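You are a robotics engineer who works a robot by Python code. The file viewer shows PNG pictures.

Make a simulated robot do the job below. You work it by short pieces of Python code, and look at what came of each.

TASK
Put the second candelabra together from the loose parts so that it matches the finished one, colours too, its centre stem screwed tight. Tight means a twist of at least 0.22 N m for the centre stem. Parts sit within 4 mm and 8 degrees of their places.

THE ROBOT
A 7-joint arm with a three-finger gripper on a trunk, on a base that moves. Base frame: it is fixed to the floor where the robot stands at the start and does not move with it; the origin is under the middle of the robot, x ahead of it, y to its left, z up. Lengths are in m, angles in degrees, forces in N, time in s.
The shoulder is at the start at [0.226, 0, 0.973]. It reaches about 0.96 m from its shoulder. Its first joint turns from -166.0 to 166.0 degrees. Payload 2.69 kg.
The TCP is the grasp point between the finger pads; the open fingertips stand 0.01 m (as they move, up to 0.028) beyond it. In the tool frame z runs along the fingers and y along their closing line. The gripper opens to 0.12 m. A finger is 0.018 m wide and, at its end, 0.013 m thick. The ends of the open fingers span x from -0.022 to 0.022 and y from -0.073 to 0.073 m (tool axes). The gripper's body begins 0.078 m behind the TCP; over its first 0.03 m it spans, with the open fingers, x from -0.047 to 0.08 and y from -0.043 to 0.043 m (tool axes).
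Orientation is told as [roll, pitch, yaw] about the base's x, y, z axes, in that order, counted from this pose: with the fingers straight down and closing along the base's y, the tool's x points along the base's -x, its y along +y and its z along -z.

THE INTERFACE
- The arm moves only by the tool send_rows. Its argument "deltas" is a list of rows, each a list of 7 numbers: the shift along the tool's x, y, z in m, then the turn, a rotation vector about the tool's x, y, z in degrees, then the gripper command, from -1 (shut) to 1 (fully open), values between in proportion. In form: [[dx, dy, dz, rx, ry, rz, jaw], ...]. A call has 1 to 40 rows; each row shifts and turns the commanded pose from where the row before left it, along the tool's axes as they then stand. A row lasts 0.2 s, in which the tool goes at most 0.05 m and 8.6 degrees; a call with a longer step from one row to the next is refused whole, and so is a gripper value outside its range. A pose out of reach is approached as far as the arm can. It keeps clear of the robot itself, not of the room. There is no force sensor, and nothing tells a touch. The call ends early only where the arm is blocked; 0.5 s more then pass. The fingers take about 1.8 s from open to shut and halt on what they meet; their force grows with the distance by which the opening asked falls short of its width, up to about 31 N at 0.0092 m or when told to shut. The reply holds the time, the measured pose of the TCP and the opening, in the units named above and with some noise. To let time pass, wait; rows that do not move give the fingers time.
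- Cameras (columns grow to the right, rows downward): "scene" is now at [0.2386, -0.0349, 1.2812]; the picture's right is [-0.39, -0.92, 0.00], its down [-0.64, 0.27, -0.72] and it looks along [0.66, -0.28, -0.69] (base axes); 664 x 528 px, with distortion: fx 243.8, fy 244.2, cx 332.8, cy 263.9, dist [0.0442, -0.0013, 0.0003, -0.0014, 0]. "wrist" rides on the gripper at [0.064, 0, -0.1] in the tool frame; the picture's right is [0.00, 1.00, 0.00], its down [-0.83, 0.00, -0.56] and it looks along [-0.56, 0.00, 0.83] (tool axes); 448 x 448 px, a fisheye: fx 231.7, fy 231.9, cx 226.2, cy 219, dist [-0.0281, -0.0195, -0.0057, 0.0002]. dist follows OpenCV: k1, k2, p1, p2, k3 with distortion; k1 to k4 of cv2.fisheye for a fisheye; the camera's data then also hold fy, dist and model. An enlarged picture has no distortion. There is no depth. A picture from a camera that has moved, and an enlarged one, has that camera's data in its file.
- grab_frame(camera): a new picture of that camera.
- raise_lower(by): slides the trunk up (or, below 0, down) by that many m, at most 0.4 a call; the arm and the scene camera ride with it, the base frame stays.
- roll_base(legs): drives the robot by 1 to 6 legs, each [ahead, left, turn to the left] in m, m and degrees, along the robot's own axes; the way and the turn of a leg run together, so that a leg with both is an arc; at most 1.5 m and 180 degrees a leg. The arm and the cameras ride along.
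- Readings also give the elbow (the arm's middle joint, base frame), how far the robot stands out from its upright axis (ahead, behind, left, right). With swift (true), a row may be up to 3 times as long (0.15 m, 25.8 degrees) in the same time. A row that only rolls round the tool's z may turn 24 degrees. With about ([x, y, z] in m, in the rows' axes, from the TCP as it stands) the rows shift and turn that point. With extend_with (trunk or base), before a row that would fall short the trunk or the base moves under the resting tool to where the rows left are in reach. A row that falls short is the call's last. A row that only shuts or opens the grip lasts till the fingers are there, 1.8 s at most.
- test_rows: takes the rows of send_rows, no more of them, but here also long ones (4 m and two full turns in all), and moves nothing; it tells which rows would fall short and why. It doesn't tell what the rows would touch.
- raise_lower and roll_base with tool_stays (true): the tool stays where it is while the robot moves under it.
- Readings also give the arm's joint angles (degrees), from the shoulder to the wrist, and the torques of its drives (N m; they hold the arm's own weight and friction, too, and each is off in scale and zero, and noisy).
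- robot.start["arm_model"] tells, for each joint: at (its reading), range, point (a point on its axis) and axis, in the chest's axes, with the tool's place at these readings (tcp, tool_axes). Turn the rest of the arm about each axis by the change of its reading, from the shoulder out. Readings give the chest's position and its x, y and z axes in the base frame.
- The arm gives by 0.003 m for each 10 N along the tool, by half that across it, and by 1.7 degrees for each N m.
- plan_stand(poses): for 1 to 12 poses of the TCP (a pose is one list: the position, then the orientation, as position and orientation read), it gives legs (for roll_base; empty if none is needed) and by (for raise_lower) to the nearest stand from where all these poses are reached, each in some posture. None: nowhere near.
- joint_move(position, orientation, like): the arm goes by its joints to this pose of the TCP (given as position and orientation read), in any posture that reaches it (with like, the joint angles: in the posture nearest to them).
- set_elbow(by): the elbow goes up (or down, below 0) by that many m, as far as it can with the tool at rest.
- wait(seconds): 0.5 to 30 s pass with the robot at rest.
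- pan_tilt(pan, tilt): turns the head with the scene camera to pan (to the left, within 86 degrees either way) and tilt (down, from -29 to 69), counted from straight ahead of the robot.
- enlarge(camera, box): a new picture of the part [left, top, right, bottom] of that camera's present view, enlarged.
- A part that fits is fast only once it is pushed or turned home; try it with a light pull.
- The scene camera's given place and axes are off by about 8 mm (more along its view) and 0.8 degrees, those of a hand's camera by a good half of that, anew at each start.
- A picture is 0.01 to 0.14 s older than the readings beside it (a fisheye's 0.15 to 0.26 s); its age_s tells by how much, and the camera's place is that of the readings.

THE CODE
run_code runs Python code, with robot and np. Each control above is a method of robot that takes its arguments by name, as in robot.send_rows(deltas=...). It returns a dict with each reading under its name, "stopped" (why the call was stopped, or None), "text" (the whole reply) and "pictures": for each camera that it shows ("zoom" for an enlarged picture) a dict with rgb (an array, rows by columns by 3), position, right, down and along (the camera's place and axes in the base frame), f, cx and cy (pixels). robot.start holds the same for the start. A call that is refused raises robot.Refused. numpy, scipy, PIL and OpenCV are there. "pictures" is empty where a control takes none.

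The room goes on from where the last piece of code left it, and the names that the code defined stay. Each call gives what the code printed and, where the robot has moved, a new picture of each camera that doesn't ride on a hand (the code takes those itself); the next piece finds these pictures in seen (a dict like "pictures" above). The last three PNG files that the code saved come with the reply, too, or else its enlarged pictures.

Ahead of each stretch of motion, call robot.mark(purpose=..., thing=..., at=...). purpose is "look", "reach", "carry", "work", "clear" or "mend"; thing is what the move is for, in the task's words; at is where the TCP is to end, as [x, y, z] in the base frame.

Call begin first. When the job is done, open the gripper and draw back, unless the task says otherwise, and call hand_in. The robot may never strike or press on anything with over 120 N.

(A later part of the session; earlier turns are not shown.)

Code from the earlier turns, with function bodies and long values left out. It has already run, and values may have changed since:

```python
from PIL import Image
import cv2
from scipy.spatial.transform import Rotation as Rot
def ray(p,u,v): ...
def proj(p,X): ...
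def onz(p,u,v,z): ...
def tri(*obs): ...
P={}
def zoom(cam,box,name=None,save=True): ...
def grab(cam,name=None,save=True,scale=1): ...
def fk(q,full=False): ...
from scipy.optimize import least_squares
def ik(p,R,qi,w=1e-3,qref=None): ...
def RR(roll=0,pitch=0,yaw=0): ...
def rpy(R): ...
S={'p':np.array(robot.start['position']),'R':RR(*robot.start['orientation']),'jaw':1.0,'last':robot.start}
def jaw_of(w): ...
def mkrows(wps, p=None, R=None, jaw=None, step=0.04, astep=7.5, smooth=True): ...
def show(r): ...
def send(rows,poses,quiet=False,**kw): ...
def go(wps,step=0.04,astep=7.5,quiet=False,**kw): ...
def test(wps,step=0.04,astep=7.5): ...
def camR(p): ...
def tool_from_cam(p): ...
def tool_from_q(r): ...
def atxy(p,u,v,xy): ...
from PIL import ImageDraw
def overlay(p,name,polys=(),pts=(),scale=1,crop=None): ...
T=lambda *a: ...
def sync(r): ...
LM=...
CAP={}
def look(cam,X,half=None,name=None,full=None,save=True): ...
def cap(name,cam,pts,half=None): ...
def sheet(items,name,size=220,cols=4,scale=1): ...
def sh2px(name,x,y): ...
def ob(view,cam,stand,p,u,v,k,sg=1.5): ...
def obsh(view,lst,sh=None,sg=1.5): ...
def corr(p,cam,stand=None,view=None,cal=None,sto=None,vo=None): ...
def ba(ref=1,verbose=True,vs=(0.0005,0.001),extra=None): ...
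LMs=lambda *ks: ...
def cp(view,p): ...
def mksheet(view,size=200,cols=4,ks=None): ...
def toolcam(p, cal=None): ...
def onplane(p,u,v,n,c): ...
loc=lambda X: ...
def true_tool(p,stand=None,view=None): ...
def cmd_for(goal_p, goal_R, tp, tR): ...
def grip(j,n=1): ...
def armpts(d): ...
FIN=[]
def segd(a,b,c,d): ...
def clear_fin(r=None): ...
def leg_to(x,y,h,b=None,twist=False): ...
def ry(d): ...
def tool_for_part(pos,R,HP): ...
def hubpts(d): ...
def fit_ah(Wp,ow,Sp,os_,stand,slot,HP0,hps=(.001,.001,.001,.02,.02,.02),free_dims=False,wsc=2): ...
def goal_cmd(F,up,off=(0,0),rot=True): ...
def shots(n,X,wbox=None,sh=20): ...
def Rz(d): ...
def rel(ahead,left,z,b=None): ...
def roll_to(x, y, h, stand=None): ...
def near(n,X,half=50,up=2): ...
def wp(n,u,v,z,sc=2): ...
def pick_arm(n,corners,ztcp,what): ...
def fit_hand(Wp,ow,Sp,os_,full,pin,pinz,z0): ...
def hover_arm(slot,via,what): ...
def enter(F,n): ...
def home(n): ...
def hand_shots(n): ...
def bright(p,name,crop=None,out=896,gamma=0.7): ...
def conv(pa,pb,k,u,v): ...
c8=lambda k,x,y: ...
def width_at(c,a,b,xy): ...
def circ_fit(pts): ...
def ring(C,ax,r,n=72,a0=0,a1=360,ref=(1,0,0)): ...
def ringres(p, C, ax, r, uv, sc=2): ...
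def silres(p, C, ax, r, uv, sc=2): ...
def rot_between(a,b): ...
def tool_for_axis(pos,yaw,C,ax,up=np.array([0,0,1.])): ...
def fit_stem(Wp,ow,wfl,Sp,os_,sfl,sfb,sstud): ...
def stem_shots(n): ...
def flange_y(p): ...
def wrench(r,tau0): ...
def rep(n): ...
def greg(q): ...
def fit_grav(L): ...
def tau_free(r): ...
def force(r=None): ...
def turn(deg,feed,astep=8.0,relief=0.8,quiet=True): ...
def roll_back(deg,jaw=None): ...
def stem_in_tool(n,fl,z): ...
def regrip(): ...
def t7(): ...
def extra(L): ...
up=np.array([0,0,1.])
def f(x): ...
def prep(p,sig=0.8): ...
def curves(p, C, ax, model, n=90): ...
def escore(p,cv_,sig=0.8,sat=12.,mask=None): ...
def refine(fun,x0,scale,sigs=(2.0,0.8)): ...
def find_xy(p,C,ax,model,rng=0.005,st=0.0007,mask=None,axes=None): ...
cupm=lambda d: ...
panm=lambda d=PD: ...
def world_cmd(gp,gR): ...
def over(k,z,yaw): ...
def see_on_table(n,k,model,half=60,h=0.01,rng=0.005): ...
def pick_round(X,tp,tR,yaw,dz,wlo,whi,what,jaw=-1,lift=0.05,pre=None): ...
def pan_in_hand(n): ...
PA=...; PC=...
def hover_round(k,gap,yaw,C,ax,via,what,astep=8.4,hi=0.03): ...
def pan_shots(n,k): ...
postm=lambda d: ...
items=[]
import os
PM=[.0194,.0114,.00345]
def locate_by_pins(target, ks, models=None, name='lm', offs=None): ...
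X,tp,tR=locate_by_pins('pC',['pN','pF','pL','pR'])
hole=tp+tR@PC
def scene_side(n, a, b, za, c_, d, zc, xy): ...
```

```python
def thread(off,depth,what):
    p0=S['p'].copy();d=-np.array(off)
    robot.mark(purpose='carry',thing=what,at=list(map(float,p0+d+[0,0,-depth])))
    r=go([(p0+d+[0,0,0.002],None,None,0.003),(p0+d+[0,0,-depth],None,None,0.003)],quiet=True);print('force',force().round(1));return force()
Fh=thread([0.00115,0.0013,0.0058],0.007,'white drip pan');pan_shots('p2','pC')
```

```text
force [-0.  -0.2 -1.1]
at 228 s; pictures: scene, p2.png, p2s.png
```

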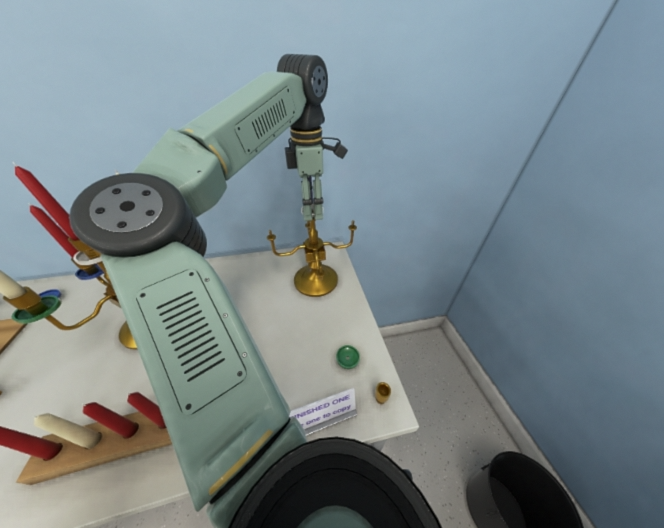

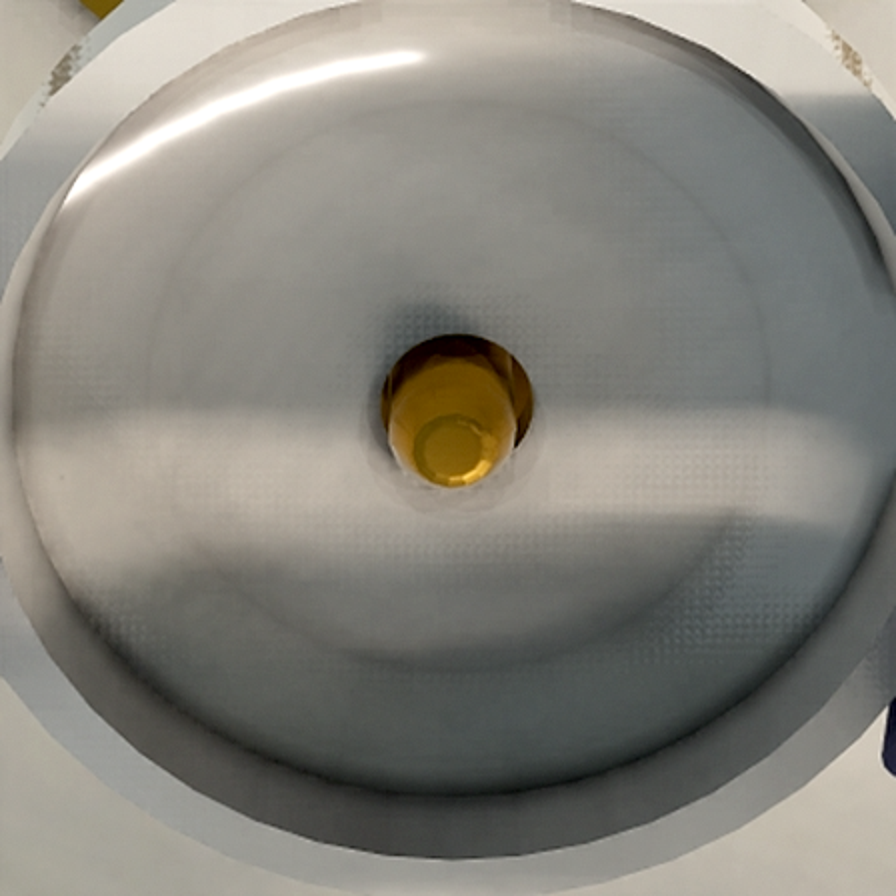

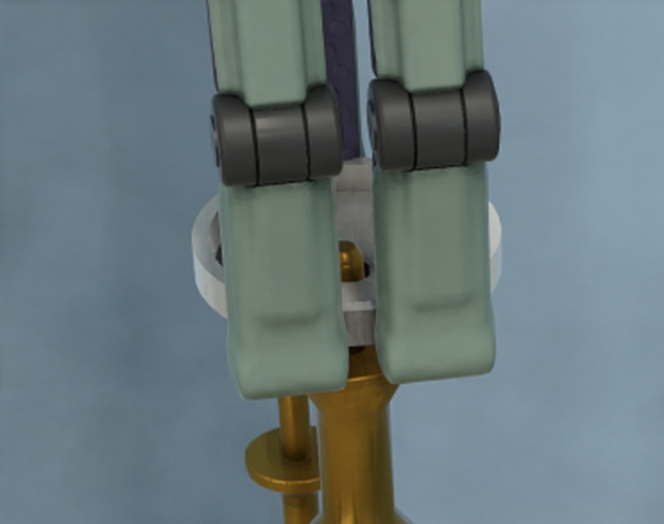

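```python
def seat_pan(what,rest=0.0128):
    r=go([(S['p']+[0,0,-rest],None,None,0.0045)],quiet=True);print('force',force().round(1))
    robot.mark(purpose='clear',thing=what,at=list(map(float,S['p']+[0,0,0.05])))
    grip(jaw_of(0.074))
seat_pan('white drip pan')
c,cR=over('green2',0.855,80)
robot.mark(purpose='reach',thing='green drip pan',at=[float(LM['green2'][0]),float(LM['green2'][1]),0.81])
wps=[(S['p']+[0,0,0.03],None,None,0.015),(S['p']+[-0.05,0,0.035],None),([0.76,-0.737,1.02],RR(0,0,82)),(c+[0.005,0,0.06],cR),(c,cR,None,0.025)]
if 'every row' in test(wps+[(c+[0,0,-0.047],cR)])['text']:
    r=go(wps);print(clear_fin())
    C,X,tp,tR=see_on_table('pg','green2',panm())
look('scene',LM['pC']-[0,0,.02],30,'a')
```

```text
force [-0.1 -0.  -0.5]
t 230.1 pos [0.9618, -0.7284, 1.038] ori [-0.1, 0.1, 84.8] w 0.074 stopped None
   q [-57.9, 113.1, 80.5, 73.8, 69.7, 104.7, 45.6] tau [-0.14, 17.72, -8.62, -1.16, 0.23, 0.08, 0.15] base [0.212, -0.5008, -29.0] chest z 1.0242
17 every row is in reach
t 233.5 pos [0.6878, -0.7383, 0.8534] ori [0.1, -0.1, 79.9] w 0.074 stopped None
   q [-77.0, 102.8, 81.7, 139.9, 75.5, 85.5, 7.7] tau [-0.4, 9.87, -7.44, -0.9, 0.29, -0.05, 0.11] base [0.212, -0.5009, -29.0] chest z 1.0238
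   err mm [0.8253 1.2199 2.0623] deg [0.2252 0.1427 0.123 ]
([np.float64(0.193), np.float64(0.193), np.float64(0.411)], array([ 0.668, -0.378,  1.108]))
found [ 0.6852 -0.7393  0.78  ] 0.62 free z [ 0.6852 -0.7389  0.7787] 0.67 in tool [ 0.5  3.1 73.3]
at 234 s; pictures: scene, pg.png, a.png
```

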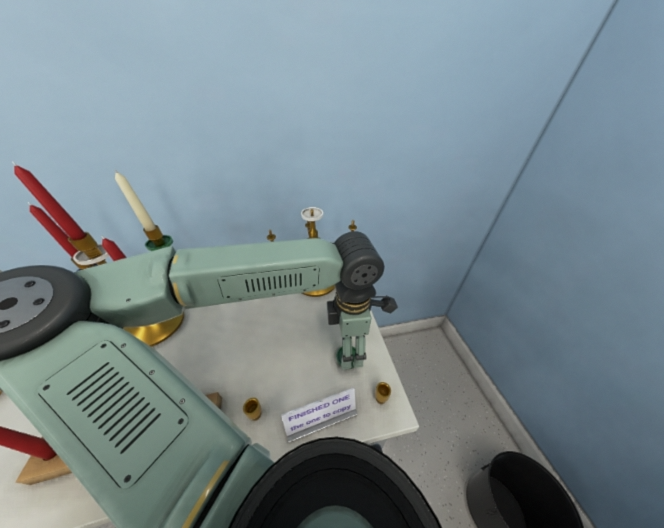

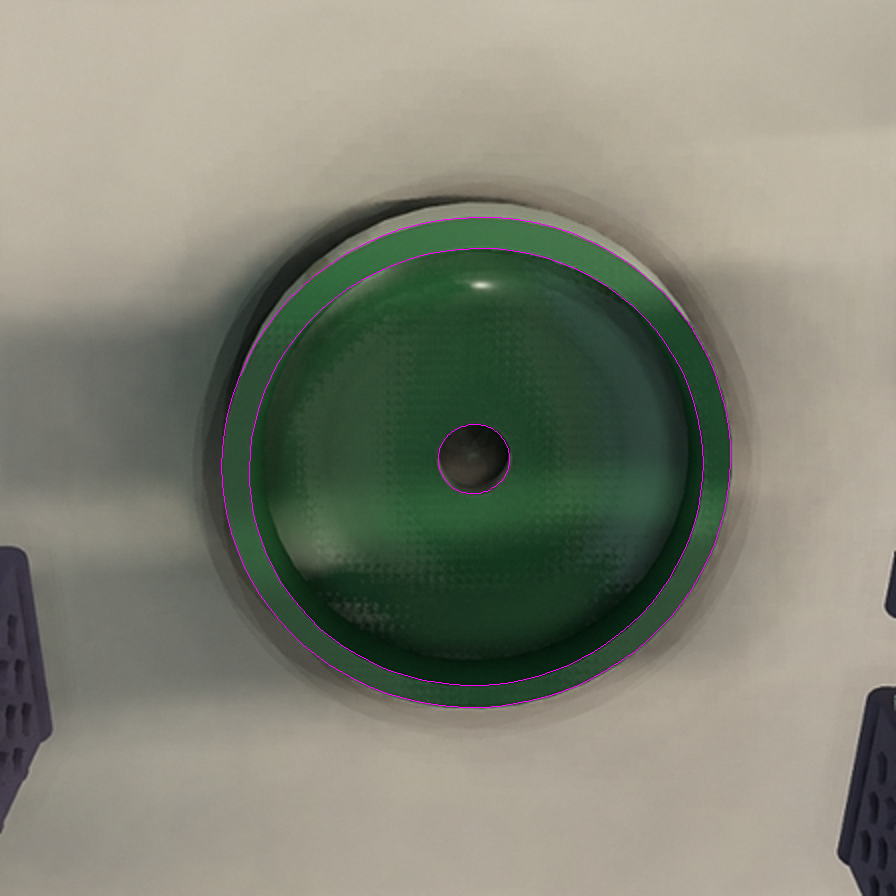

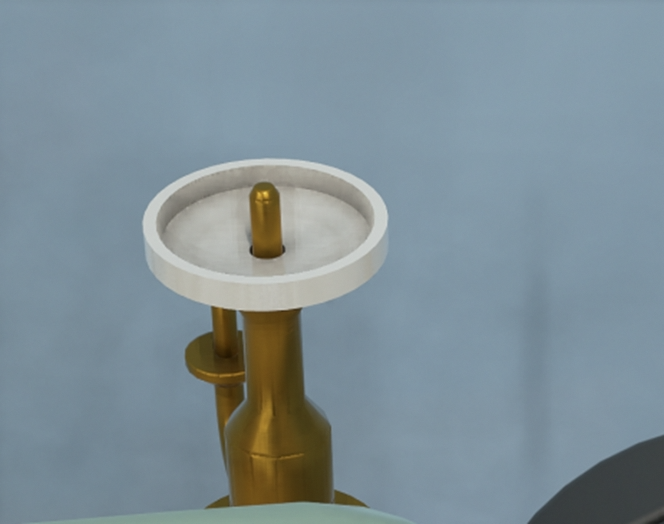

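```python
def lift_pan(n,what,at):
    robot.mark(purpose='carry',thing=what,at=list(map(float,at)))
    r=go([(S['p']+[0,0,0.015],None,None,0.008),(S['p']+[0,0,0.06],None,None,0.025)],quiet=True)
    return pan_in_hand(n)
if pick_round(X,tp,tR,80,0.0302,0.05,0.06,'green drip pan'):
    PC,PA=lift_pan('pgh','green drip pan',LM['pR']+[0,0,0.03])
    if abs(PC[2]-0.03)<0.004 and hover_round('pR',0.004,85,PC,PA,[([0.74,-0.775,0.97],None),([0.85,-0.825,1.035],RR(0,0,84))],'green drip pan',hi=0.022):
        pan_shots('p3','pR');grab('wrist','p3f',scale=2)
```

```text
t 235.9 pos [0.6845, -0.7368, 0.8104] ori [0.0, 0.0, 79.6] w 0.055 stopped None
   q [-76.3, 100.4, 89.3, 141.6, 82.9, 82.3, 6.5] tau [-0.25, 10.49, -7.41, 0.22, 0.23, 0.03, 0.15] base [0.212, -0.5008, -29.0] chest z 1.0238
force before/after closing [-0.  -0.3 -1.1] [ 0.  -0.1 -1.3]
pan in hand [ 0.411   0.9706 29.3534] [0.0471 0.2785] 0.69
13 every row is in reach
t 240.2 pos [0.9555, -0.8387, 1.0202] ori [0.3, 0.3, 84.9] w 0.055 stopped None
   q [-43.5, 111.7, 83.7, 67.8, 71.4, 103.5, 38.1] tau [0.12, 18.43, -8.77, -1.1, 0.16, 0.08, 0.15] base [0.212, -0.5008, -29.0] chest z 1.0238
   err mm [2.1496 1.916  4.1583] deg [ 0.1738  0.0005 -0.0265]
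([np.float64(0.244), np.float64(0.244), np.float64(0.471)], array([ 0.739, -0.565,  1.16 ]))
at 240 s; pictures: scene, p3.png, p3s.png, p3f.png
```

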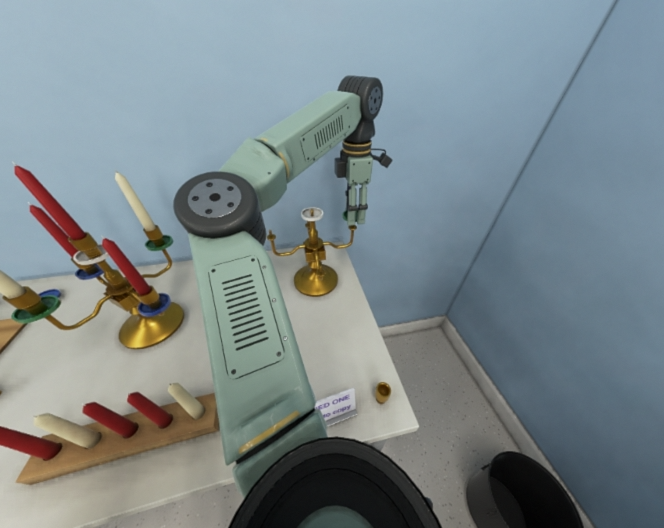

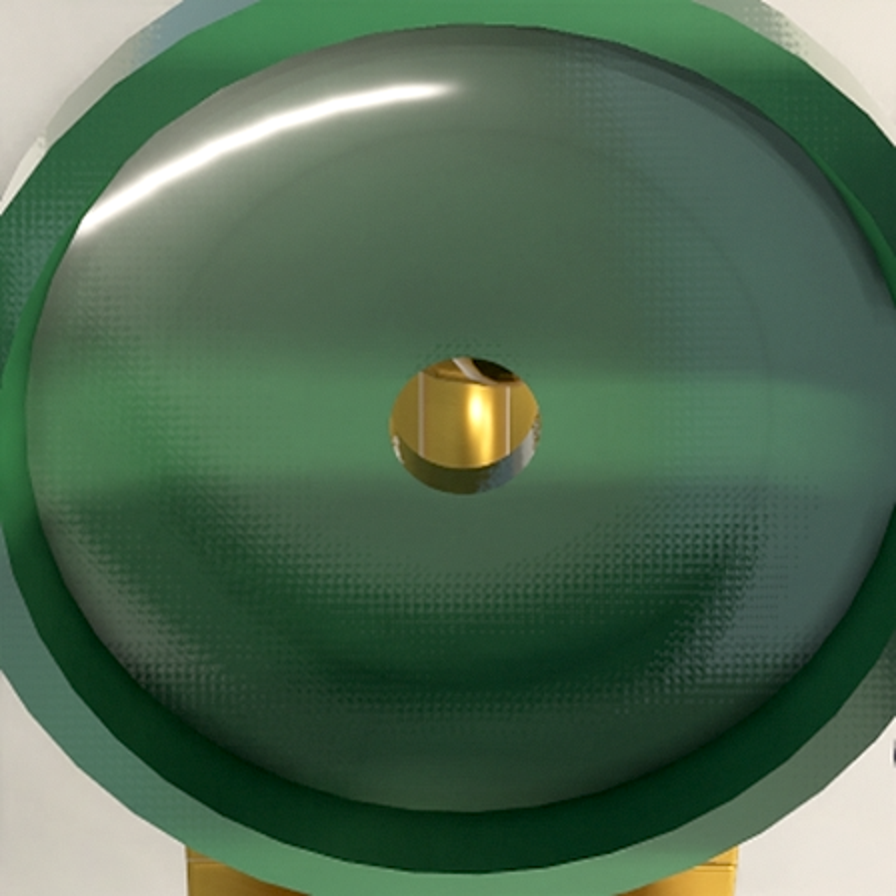

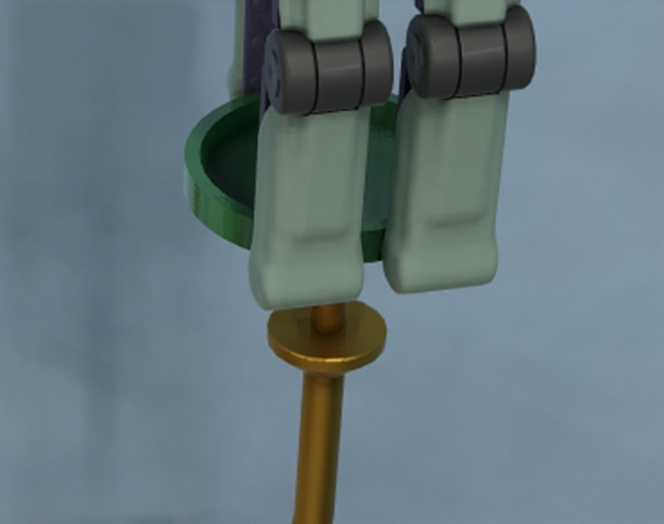

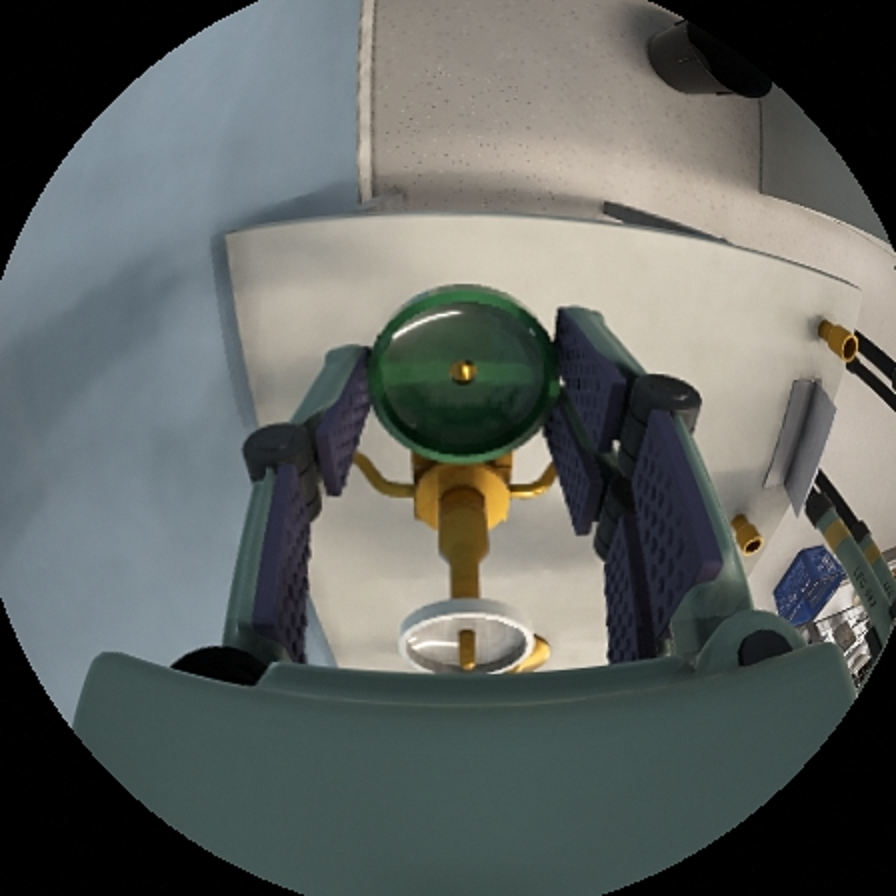

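```python
pan_s=[('ring',.0117,.028,'full'),('ring',.0117,.025,'full'),('ring',.0047,.028,'front'),('sil',.0047,.0117,.028,.028)]
post_s=[('ring',-.0194,.0114,'full'),('ring',-.0219,.0114,'front'),('sil',-.045,-.03,.004,.004)]
def colour_mask(p,kind):
    h=cv2.cvtColor(cv2.GaussianBlur(p['rgb'],(0,0),1),cv2.COLOR_RGB2HSV).astype(int);H,Sa,V=h[...,0],h[...,1],h[...,2]
    m={'green':(H>55)&(H<90)&(Sa>110),'blue':(H>100)&(H<125)&(Sa>135),'brass':(H>8)&(H<30)&(Sa>130),'red':((H<6)|(H>170))&(Sa>130)}[kind]
    return cv2.dilate(m.astype(np.uint8),np.ones((9,9),np.uint8))>0
def scene_rel(n,A,axA,modA,kindA,B,modB,kindB,rng=0.006):
    # offset of held thing A from fixed thing B, across the head camera's line of sight
    Sc=corr(P[n],'scene',8);d=np.array(B)-Sc['position'];d/=np.linalg.norm(d);ex=np.cross(d,up);ex/=np.linalg.norm(ex);ey=np.cross(d,ex)
    A2,sa=find_xy(Sc,A,axA,modA,rng=rng,st=.0006,axes=(ex,ey),mask=colour_mask(Sc,kindA) if kindA else None)
    B2,sb=find_xy(Sc,B,up,modB,rng=rng,st=.0006,axes=(ex,ey),mask=colour_mask(Sc,kindB) if kindB else None)
    overlay(Sc,n,curves(Sc,A2,axA,modA)+[(c,(0,255,255)) for c in curves(Sc,B2,up,modB)])
    o=Sc['position'];A2=o+(A2-o)*np.linalg.norm(B2-o+(np.array(A)-B)@d*d)/np.linalg.norm(A2-o) if False else A2
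    print('scene: scores',round(sa,2),round(sb,2),'right,down mm',round((A2-B2)@ex*1e3,2),round((A2-B2)@ey*1e3,2));return [(ex,(A2-B2)@ex,3e-4),(ey,(A2-B2)@ey,4e-4)]
def solve_off(cons,prior):
    A=np.array([e/s for e,v,s in cons]+list(np.eye(3)/.003));b=np.r_[[v/s for e,v,s in cons],np.array(prior)/.003]
    x=np.linalg.lstsq(A,b,rcond=None)[0];print('offset mm',(x*1e3).round(2),'prior',(np.array(prior)*1e3).round(1),'res',[round((e@x-v)*1e3,2) for e,v,s in cons],'sd',(np.sqrt(np.diag(np.linalg.inv(A.T@A)))*1e3).round(2));return x
def pin_through_hole(n,k,arc):
    W=corr(P[n],'wrist',None);tp,tR=true_tool(P[n],None);hole=tp+tR@PC;B=LM[k].copy();d=B-W['position'];d/=np.linalg.norm(d);ex=np.cross(d,up);ex/=np.linalg.norm(ex);ey=np.cross(d,ex)
    s=least_squares(lambda x:np.array(ringres(W,B+ex*x[0]+ey*x[1]-[0,0,.0025],up,.00345,arc)+list(x/.01)),[0,0],x_scale=1e-3);B2=B+ex*s.x[0]+ey*s.x[1]
    print('wrist: right,down',((hole-B2)@ex*1e3).round(2),((hole-B2)@ey*1e3).round(2),s.fun.round(1));return [(ex,(hole-B2)@ex,4e-4),(ey,(hole-B2)@ey,5e-4)],hole
bright(P['p3'],'a',[184,164,284,264])
tp,tR=true_tool(P['p3'],None)
cs=scene_rel('p3s',tp+tR@PC,tR@PA,pan_s,'green',LM['pR'],post_s,'brass')
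```

```text
scene: scores 0.18 0.53 right,down mm -1.95 -7.16
at 240 s; pictures: a.png, p3s.png
```

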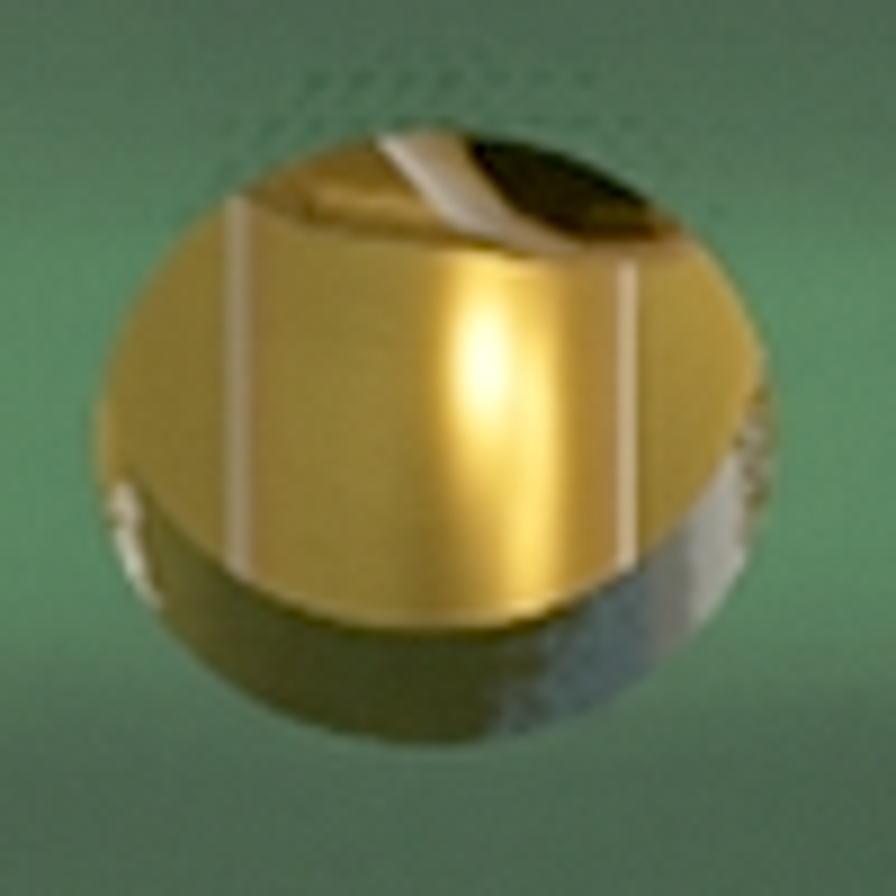

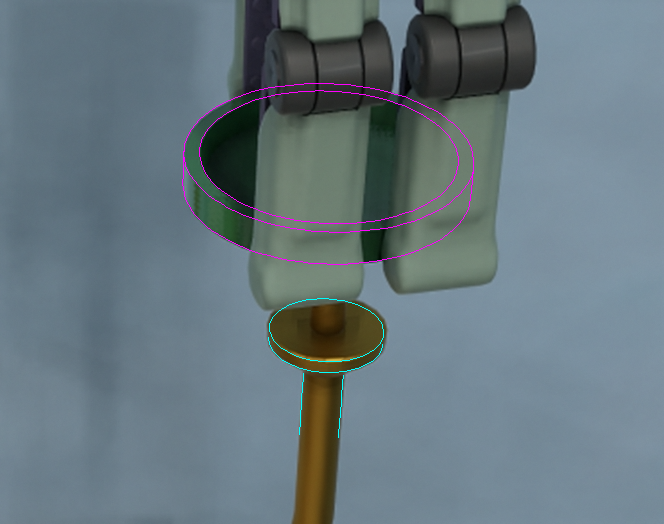

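```python
cr=lambda L,x0=184,y0=164,k=8.96:[((x0+x/k)*2,(y0+y/k)*2) for x,y in L]
cw,hole=pin_through_hole('p3','pR',cr([(378,135),(410,188),(460,228),(520,250),(590,257),(660,250)]))
off=solve_off(cs+cw,hole-LM['pR'])
if np.linalg.norm(off[:2])<0.005: Fh=thread(off,0.007,'green drip pan');pan_shots('p4','pR')
```

```text
wrist: right,down 2.64 -2.41 [-0.6  0.3  0.5  0.2 -0.2 -0.2  0.1  0.1]
offset mm [2.99 0.54 6.52] prior [ 3.9 -0.   3.5] res [np.float64(0.29), np.float64(0.27), np.float64(0.37), np.float64(-0.68)] sd [0.37 0.29 0.46]
force [-0.  -1.2 -0.5]
at 241 s; pictures: scene, p4.png, p4s.png
```

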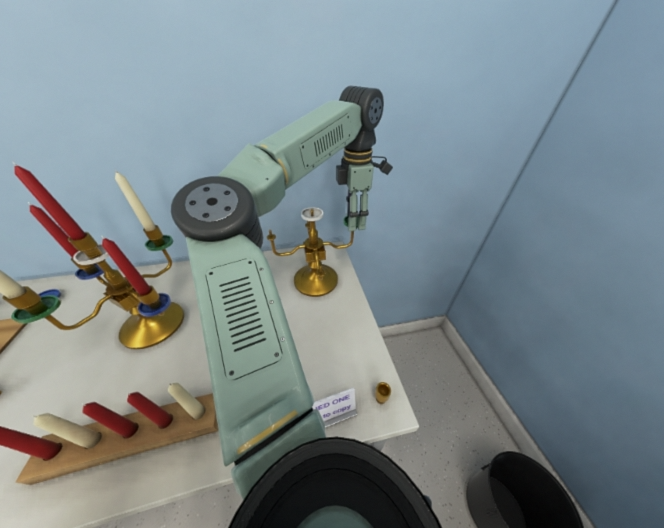

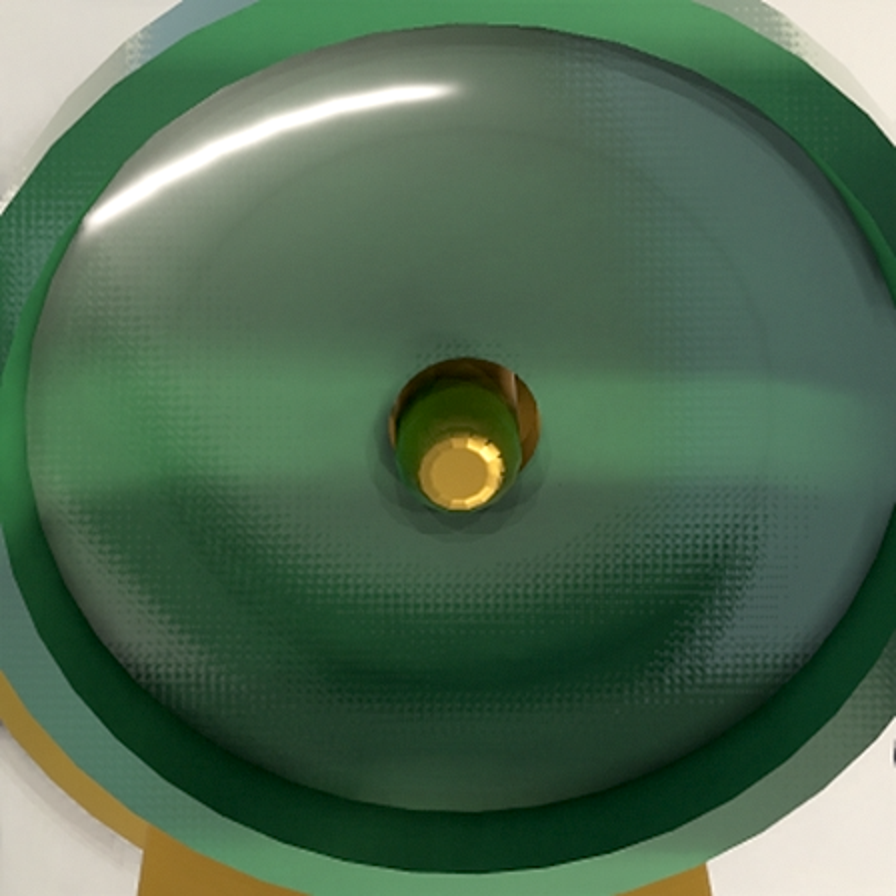

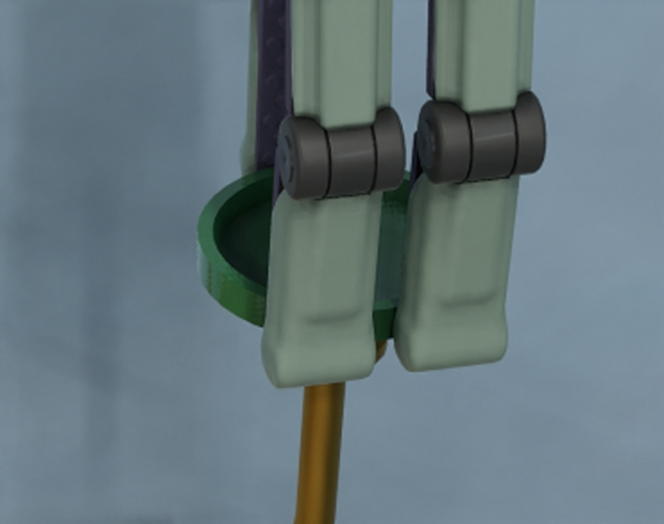

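```python
seat_pan('green drip pan',0.0132)
robot.mark(purpose='reach',thing='blue drip pan',at=[float(LM['blue2'][0]),float(LM['blue2'][1]),0.81])
r=go([(S['p']+[0,0,0.032],None,None,0.016),(S['p']+[-0.06,0.005,0.042],None),(rel(0.50,0.03,1.04),RR(0,0,75))]);print(clear_fin())
look('scene',LM['pR']-[0,0,.02],30,'a')
r=roll_to(0.22,-0.08,0);print(clear_fin())
c,cR=over('blue2',0.855,100)
wps=[([0.88,-0.02,1.0],RR(0,0,103)),(c+[-0.05,0,0.07],cR),(c+[0,0,0.025],cR),(c,cR,None,0.015)]
if 'every row' in test(wps+[(c+[0,0,-0.047],cR)])['text']:
    r=go(wps);print(clear_fin())
    C,X,tp,tR=see_on_table('pb2','blue2',panm())
```

```text
force [-0.7  0.6 -3.5]
t 243.0 pos [0.9503, -0.8401, 0.9923] ori [0.2, 0.3, 84.9] w 0.0739 stopped None
   q [-45.0, 109.8, 84.3, 72.2, 72.2, 101.0, 36.0] tau [-0.21, 18.4, -9.01, -1.16, 0.22, 0.08, 0.16] base [0.212, -0.5008, -29.0] chest z 1.0237
t 245.7 pos [0.662, -0.7162, 1.0431] ori [-0.3, -0.1, 74.9] w 0.0739 stopped None
   q [-81.7, 111.2, 51.2, 129.0, 48.5, 103.1, 16.2] tau [0.06, 8.96, -6.25, -4.1, 0.15, 0.15, 0.18] base [0.212, -0.5008, -29.0] chest z 1.024
   err mm [-1.8541  0.7662  3.1   ] deg [ 0.0187 -0.3157 -0.1003]
([np.float64(0.246), np.float64(0.246), np.float64(0.401)], array([ 0.629, -0.37 ,  1.175]))
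t 249.7 pos [0.7199, -0.049, 1.0434] ori [0.1, -0.1, 103.0] w 0.0739 stopped None
   q [-81.6, 111.2, 51.4, 128.8, 48.4, 103.1, 16.2] tau [-0.27, 9.46, -6.34, -4.0, 0.23, 0.08, 0.16] base [0.2195, -0.0735, -0.9] chest z 1.0233
([np.float64(0.439), np.float64(0.26), np.float64(0.219)], array([0.529, 0.24 , 1.174]))
16 every row is in reach
t 252.8 pos [1.1069, -0.0002, 0.8561] ori [-0.1, 0.1, 99.8] w 0.0739 stopped None
   q [-36.6, 97.0, 90.5, 57.1, 83.8, 93.3, 58.4] tau [-0.24, 21.94, -8.26, 0.62, 0.24, 0.05, 0.1] base [0.2195, -0.0733, -0.9] chest z 1.0233
   err mm [0.2799 0.1255 0.85  ] deg [ 0.0478 -0.1431  0.0559]
([np.float64(0.325), np.float64(0.228), np.float64(0.231)], array([0.759, 0.1  , 1.067]))
found [ 1.1089 -0.0033  0.78  ] 0.61 free z [ 1.1087 -0.0026  0.7779] 0.72 in tool [ 1.4 -1.5 76. ]
at 253 s; pictures: scene, a.png, pb2.png
```

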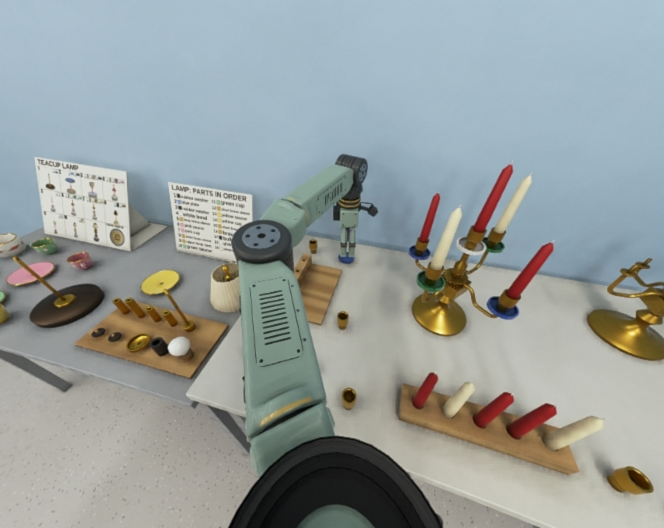

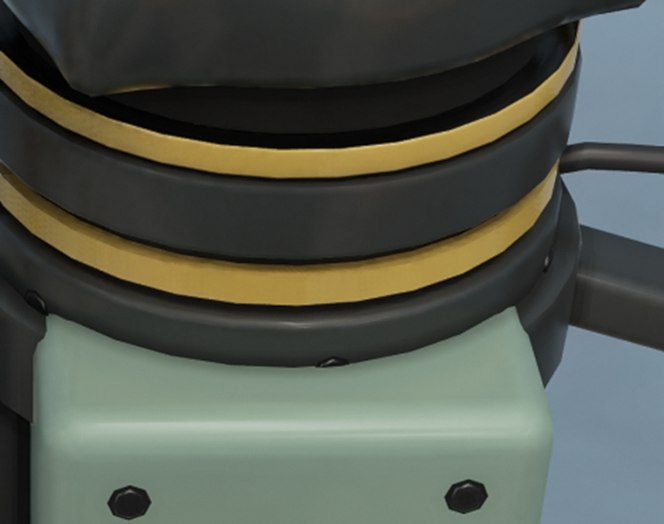

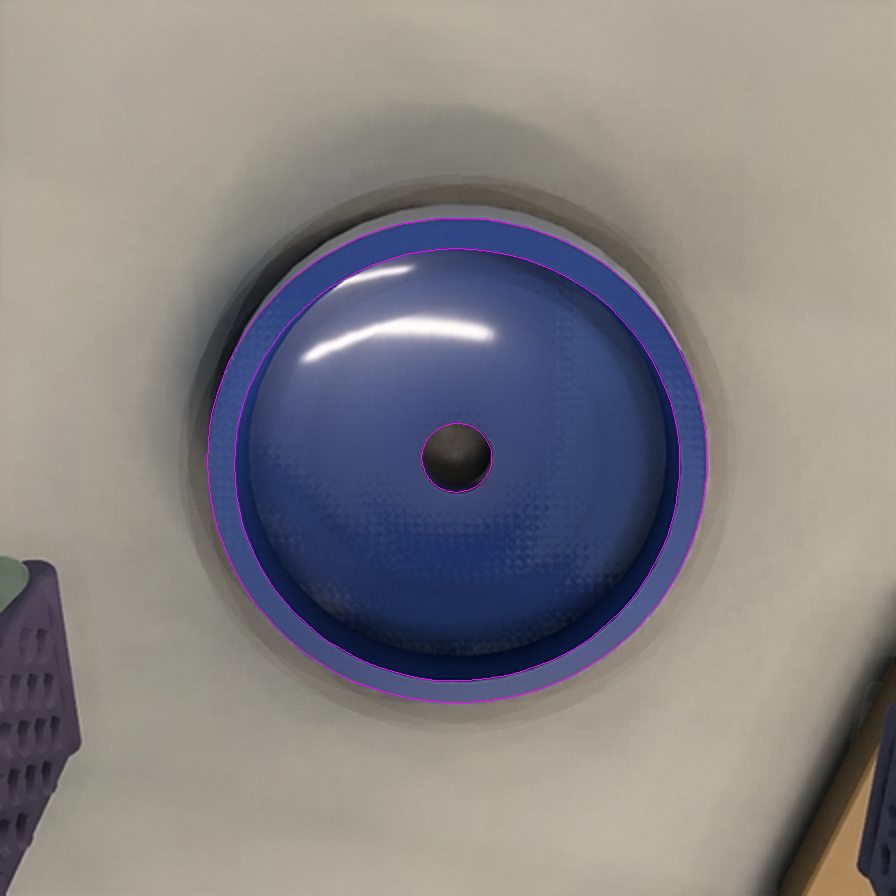

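```python
def arc_clear(x,y,h):
    r=S['last'];b=np.array(r['robot x, y, heading']);l=leg_to(x,y,h,twist=True)
    tcp,Rt,pts,_=fk(np.array(r['joint angles']),True);C=np.array(r['chest axes']).T;o=np.array(r['chest position']);pts=pts@C.T+o;tcp=C@tcp+o
    Q=np.array([pts[3],(pts[3]+pts[5])/2,pts[5],tcp]);Q=(Q-[b[0],b[1],0])@Rz(b[2]);m=np.ones(4);p=np.array([b[0],b[1],0.])
    for s in np.linspace(0,1,61):
        hh=b[2]+l[2]*s;W=Q@Rz(hh).T+p;m=np.minimum(m,np.min([np.linalg.norm(W[:,:2]-F_[:2],axis=1) for F_ in FIN],0));p=p+Rz(hh)@[l[0],l[1],0]/60
    return m.round(3)
if pick_round(X,tp,tR,100,0.0302,0.05,0.06,'blue drip pan',pre=jaw_of(0.069)):
    PC,PA=lift_pan('pb2h','blue drip pan',LM['pF']+[0,0,0.03])
    if abs(PC[2]-0.03)<0.004:
        r=go([([1.03,-0.005,0.94],None),([0.88,-0.02,1.01],RR(0,0,106)),(rel(0.485,0.03,1.04),RR(0,0,112))])
        print(arc_clear(0.24,-0.505,-30))
```

```text
t 255.6 pos [1.1094, -0.0018, 0.8075] ori [0.0, 0.1, 99.9] w 0.0541 stopped None
   q [-36.2, 93.3, 92.6, 56.9, 85.7, 89.7, 58.5] tau [-0.24, 21.9, -8.21, 0.85, 0.22, 0.06, 0.15] base [0.2194, -0.0733, -0.8] chest z 1.0233
force before/after closing [-0.2  0.  -0. ] [-0.  -0.1 -0.7]
pan in hand [-0.454   0.5022 27.8054] [0.4812 0.52  ] 0.7
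t 260.5 pos [0.704, -0.055, 1.0415] ori [0.0, -0.2, 112.1] w 0.0541 stopped None
   q [-83.7, 112.3, 49.7, 131.5, 46.1, 101.5, 6.1] tau [0.01, 9.04, -6.13, -4.58, 0.17, 0.07, 0.12] base [0.2195, -0.0733, -0.8] chest z 1.0233
   err mm [-0.8114 -4.0783  1.5   ] deg [0.1854 0.0751 0.1   ]
[0.206 0.178 0.128 0.128]
at 261 s; pictures: scene, pb2h.png
```

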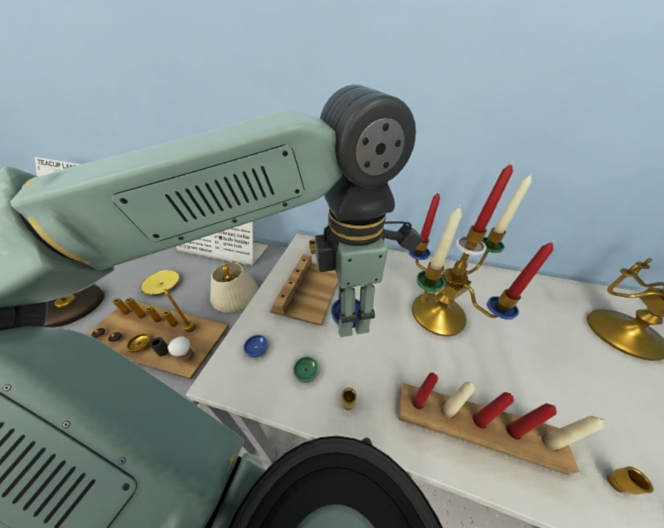

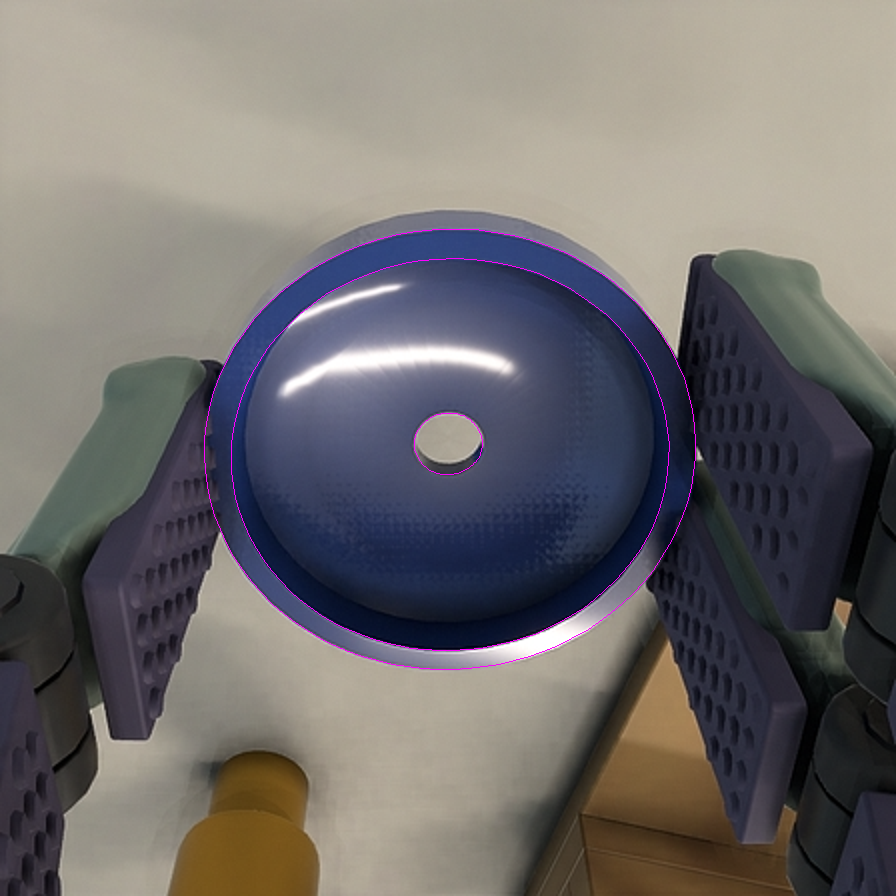

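```python
r=roll_to(0.24,-0.50,-30);print(clear_fin())
if hover_round('pF',0.004,85,PC,PA,[([0.80,-0.725,1.075],RR(0,0,84)),([0.96,-0.73,1.085],None),([1.04,-0.736,1.07],None),([1.068,-0.738,1.03],None)],'blue drip pan',hi=0.025):
    pan_shots('p5','pF');bright(P['p5'],'a',[184,164,284,264]);grab('wrist','p5f',scale=2)
    os.remove('p5.png')
```

```text
t 264.9 pos [0.6776, -0.7146, 1.0422] ori [0.1, 0.3, 83.3] w 0.0541 stopped None
   q [-81.7, 110.0, 48.8, 131.4, 46.7, 103.6, 4.1] tau [-0.53, 8.65, -6.15, -4.03, 0.22, -0.02, 0.18] base [0.2469, -0.5013, -29.8] chest z 1.0235
([np.float64(0.209), np.float64(0.209), np.float64(0.394)], array([ 0.667, -0.369,  1.168]))
18 every row is in reach
t 269.6 pos [1.0709, -0.7385, 0.9682] ori [0.3, 0.4, 84.8] w 0.0541 stopped None
   q [-48.1, 103.3, 81.4, 56.8, 82.7, 104.4, 54.6] tau [-0.73, 21.1, -7.97, 0.46, 0.25, 0.1, 0.2] base [0.2468, -0.5015, -29.8] chest z 1.0234
   err mm [ 0.6532 -0.3473 -1.6393] deg [ 0.2035 -0.2804  0.0091]
([np.float64(0.188), np.float64(0.188), np.float64(0.365)], array([ 0.784, -0.537,  1.111]))
at 270 s; pictures: scene, p5s.png, a.png, p5f.png
```

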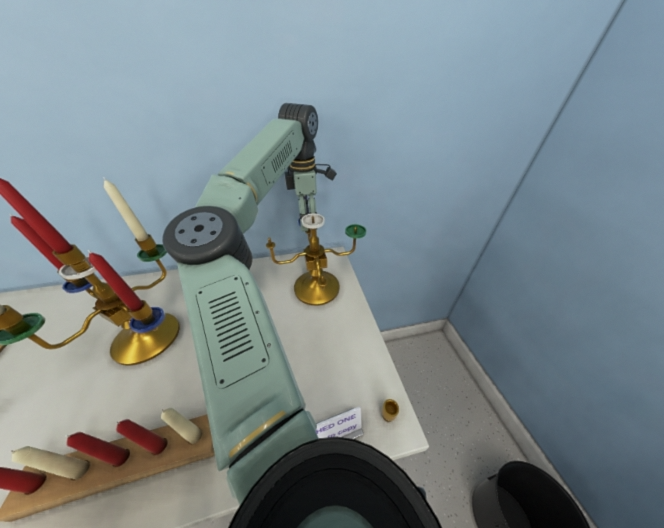

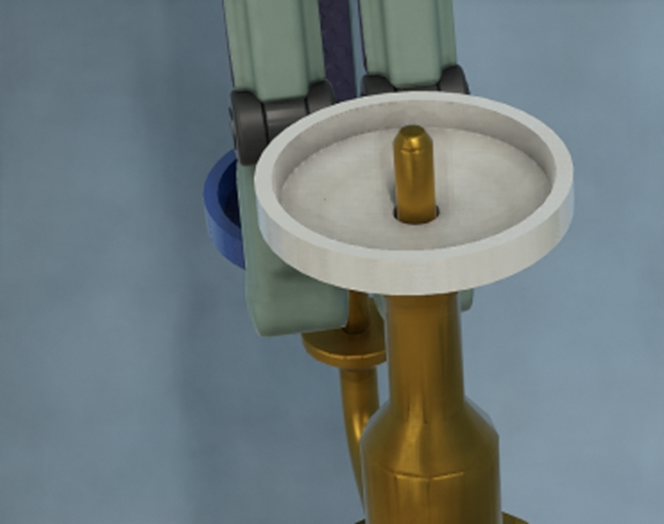

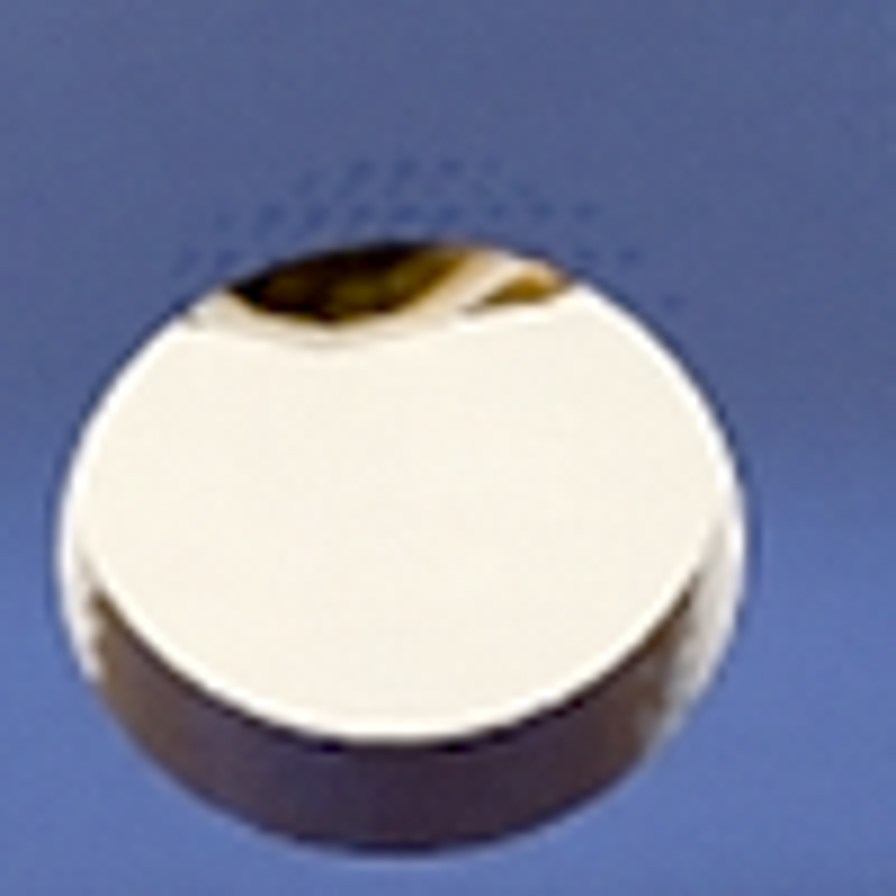

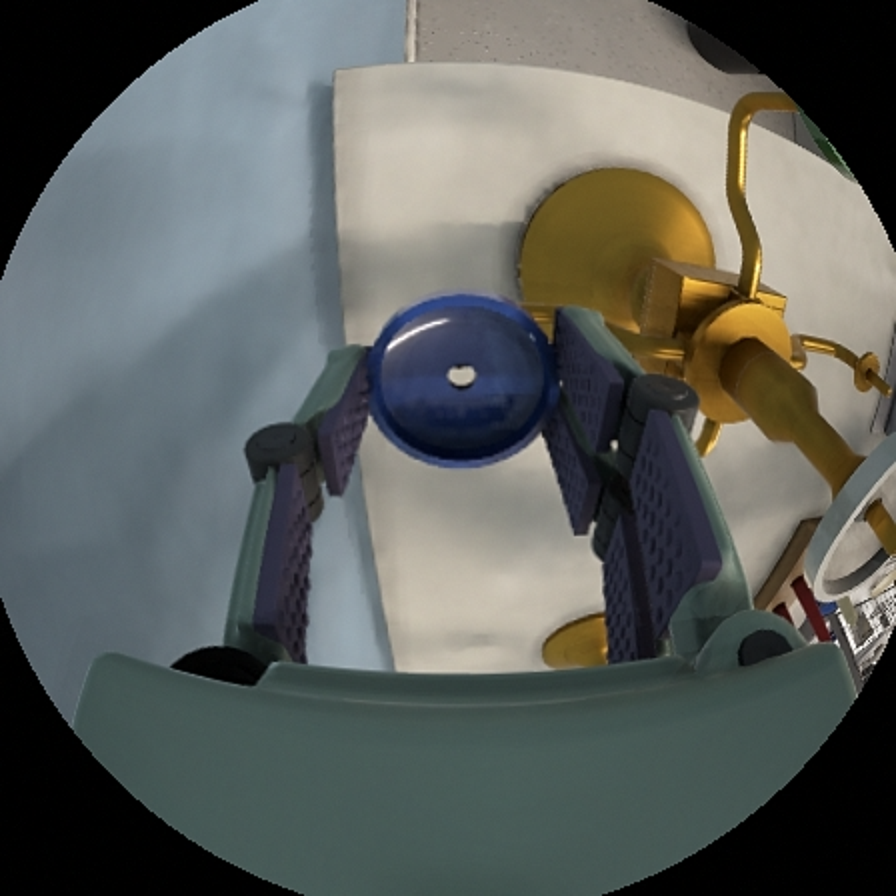

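```python
def pan_offset(n,k,kind,arc):
    tp,tR=true_tool(P[n],None)
    cs=scene_rel(n+'s',tp+tR@PC,tR@PA,pan_s,kind,LM[k],post_s,'brass')
    cw,hole=pin_through_hole(n,k,cr(arc)) if arc else ([],tp+tR@PC)
    return solve_off(cs+cw,hole-LM[k])
off=pan_offset('p5','pF','blue',[(185,320),(250,340),(330,348),(420,330),(480,295),(520,262)])
```

```text
scene: scores 0.13 0.36 right,down mm -1.88 -4.1
wrist: right,down -0.71 -3.04 [ 0.2 -0.2 -0.1  0.1 -0.1  0.1  0.   0.1]
offset mm [-0.44  1.75  5.06] prior [-0.3  0.4  3.5] res [np.float64(0.25), np.float64(0.25), np.float64(0.21), np.float64(-0.67)] sd [0.38 0.27 0.48]
at 270 s; pictures: p5s.png
```

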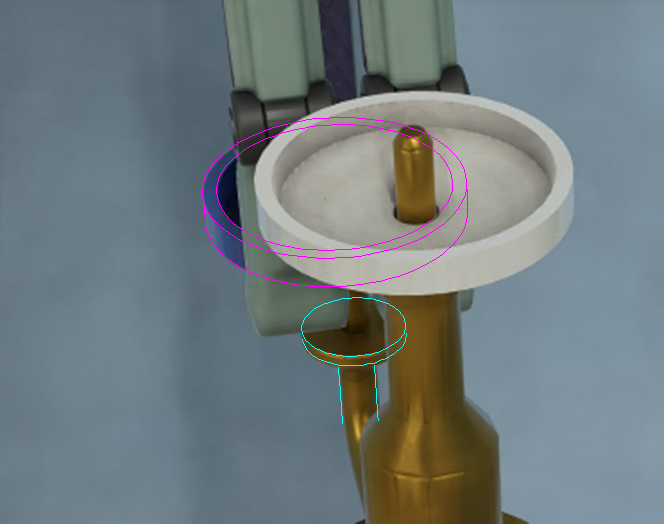

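```python
Fh=thread(off,0.007,'blue drip pan');pan_shots('p6','pF')
```

```text
force [ 0.4  0.4 -1.2]
at 271 s; pictures: scene, p6.png, p6s.png
```

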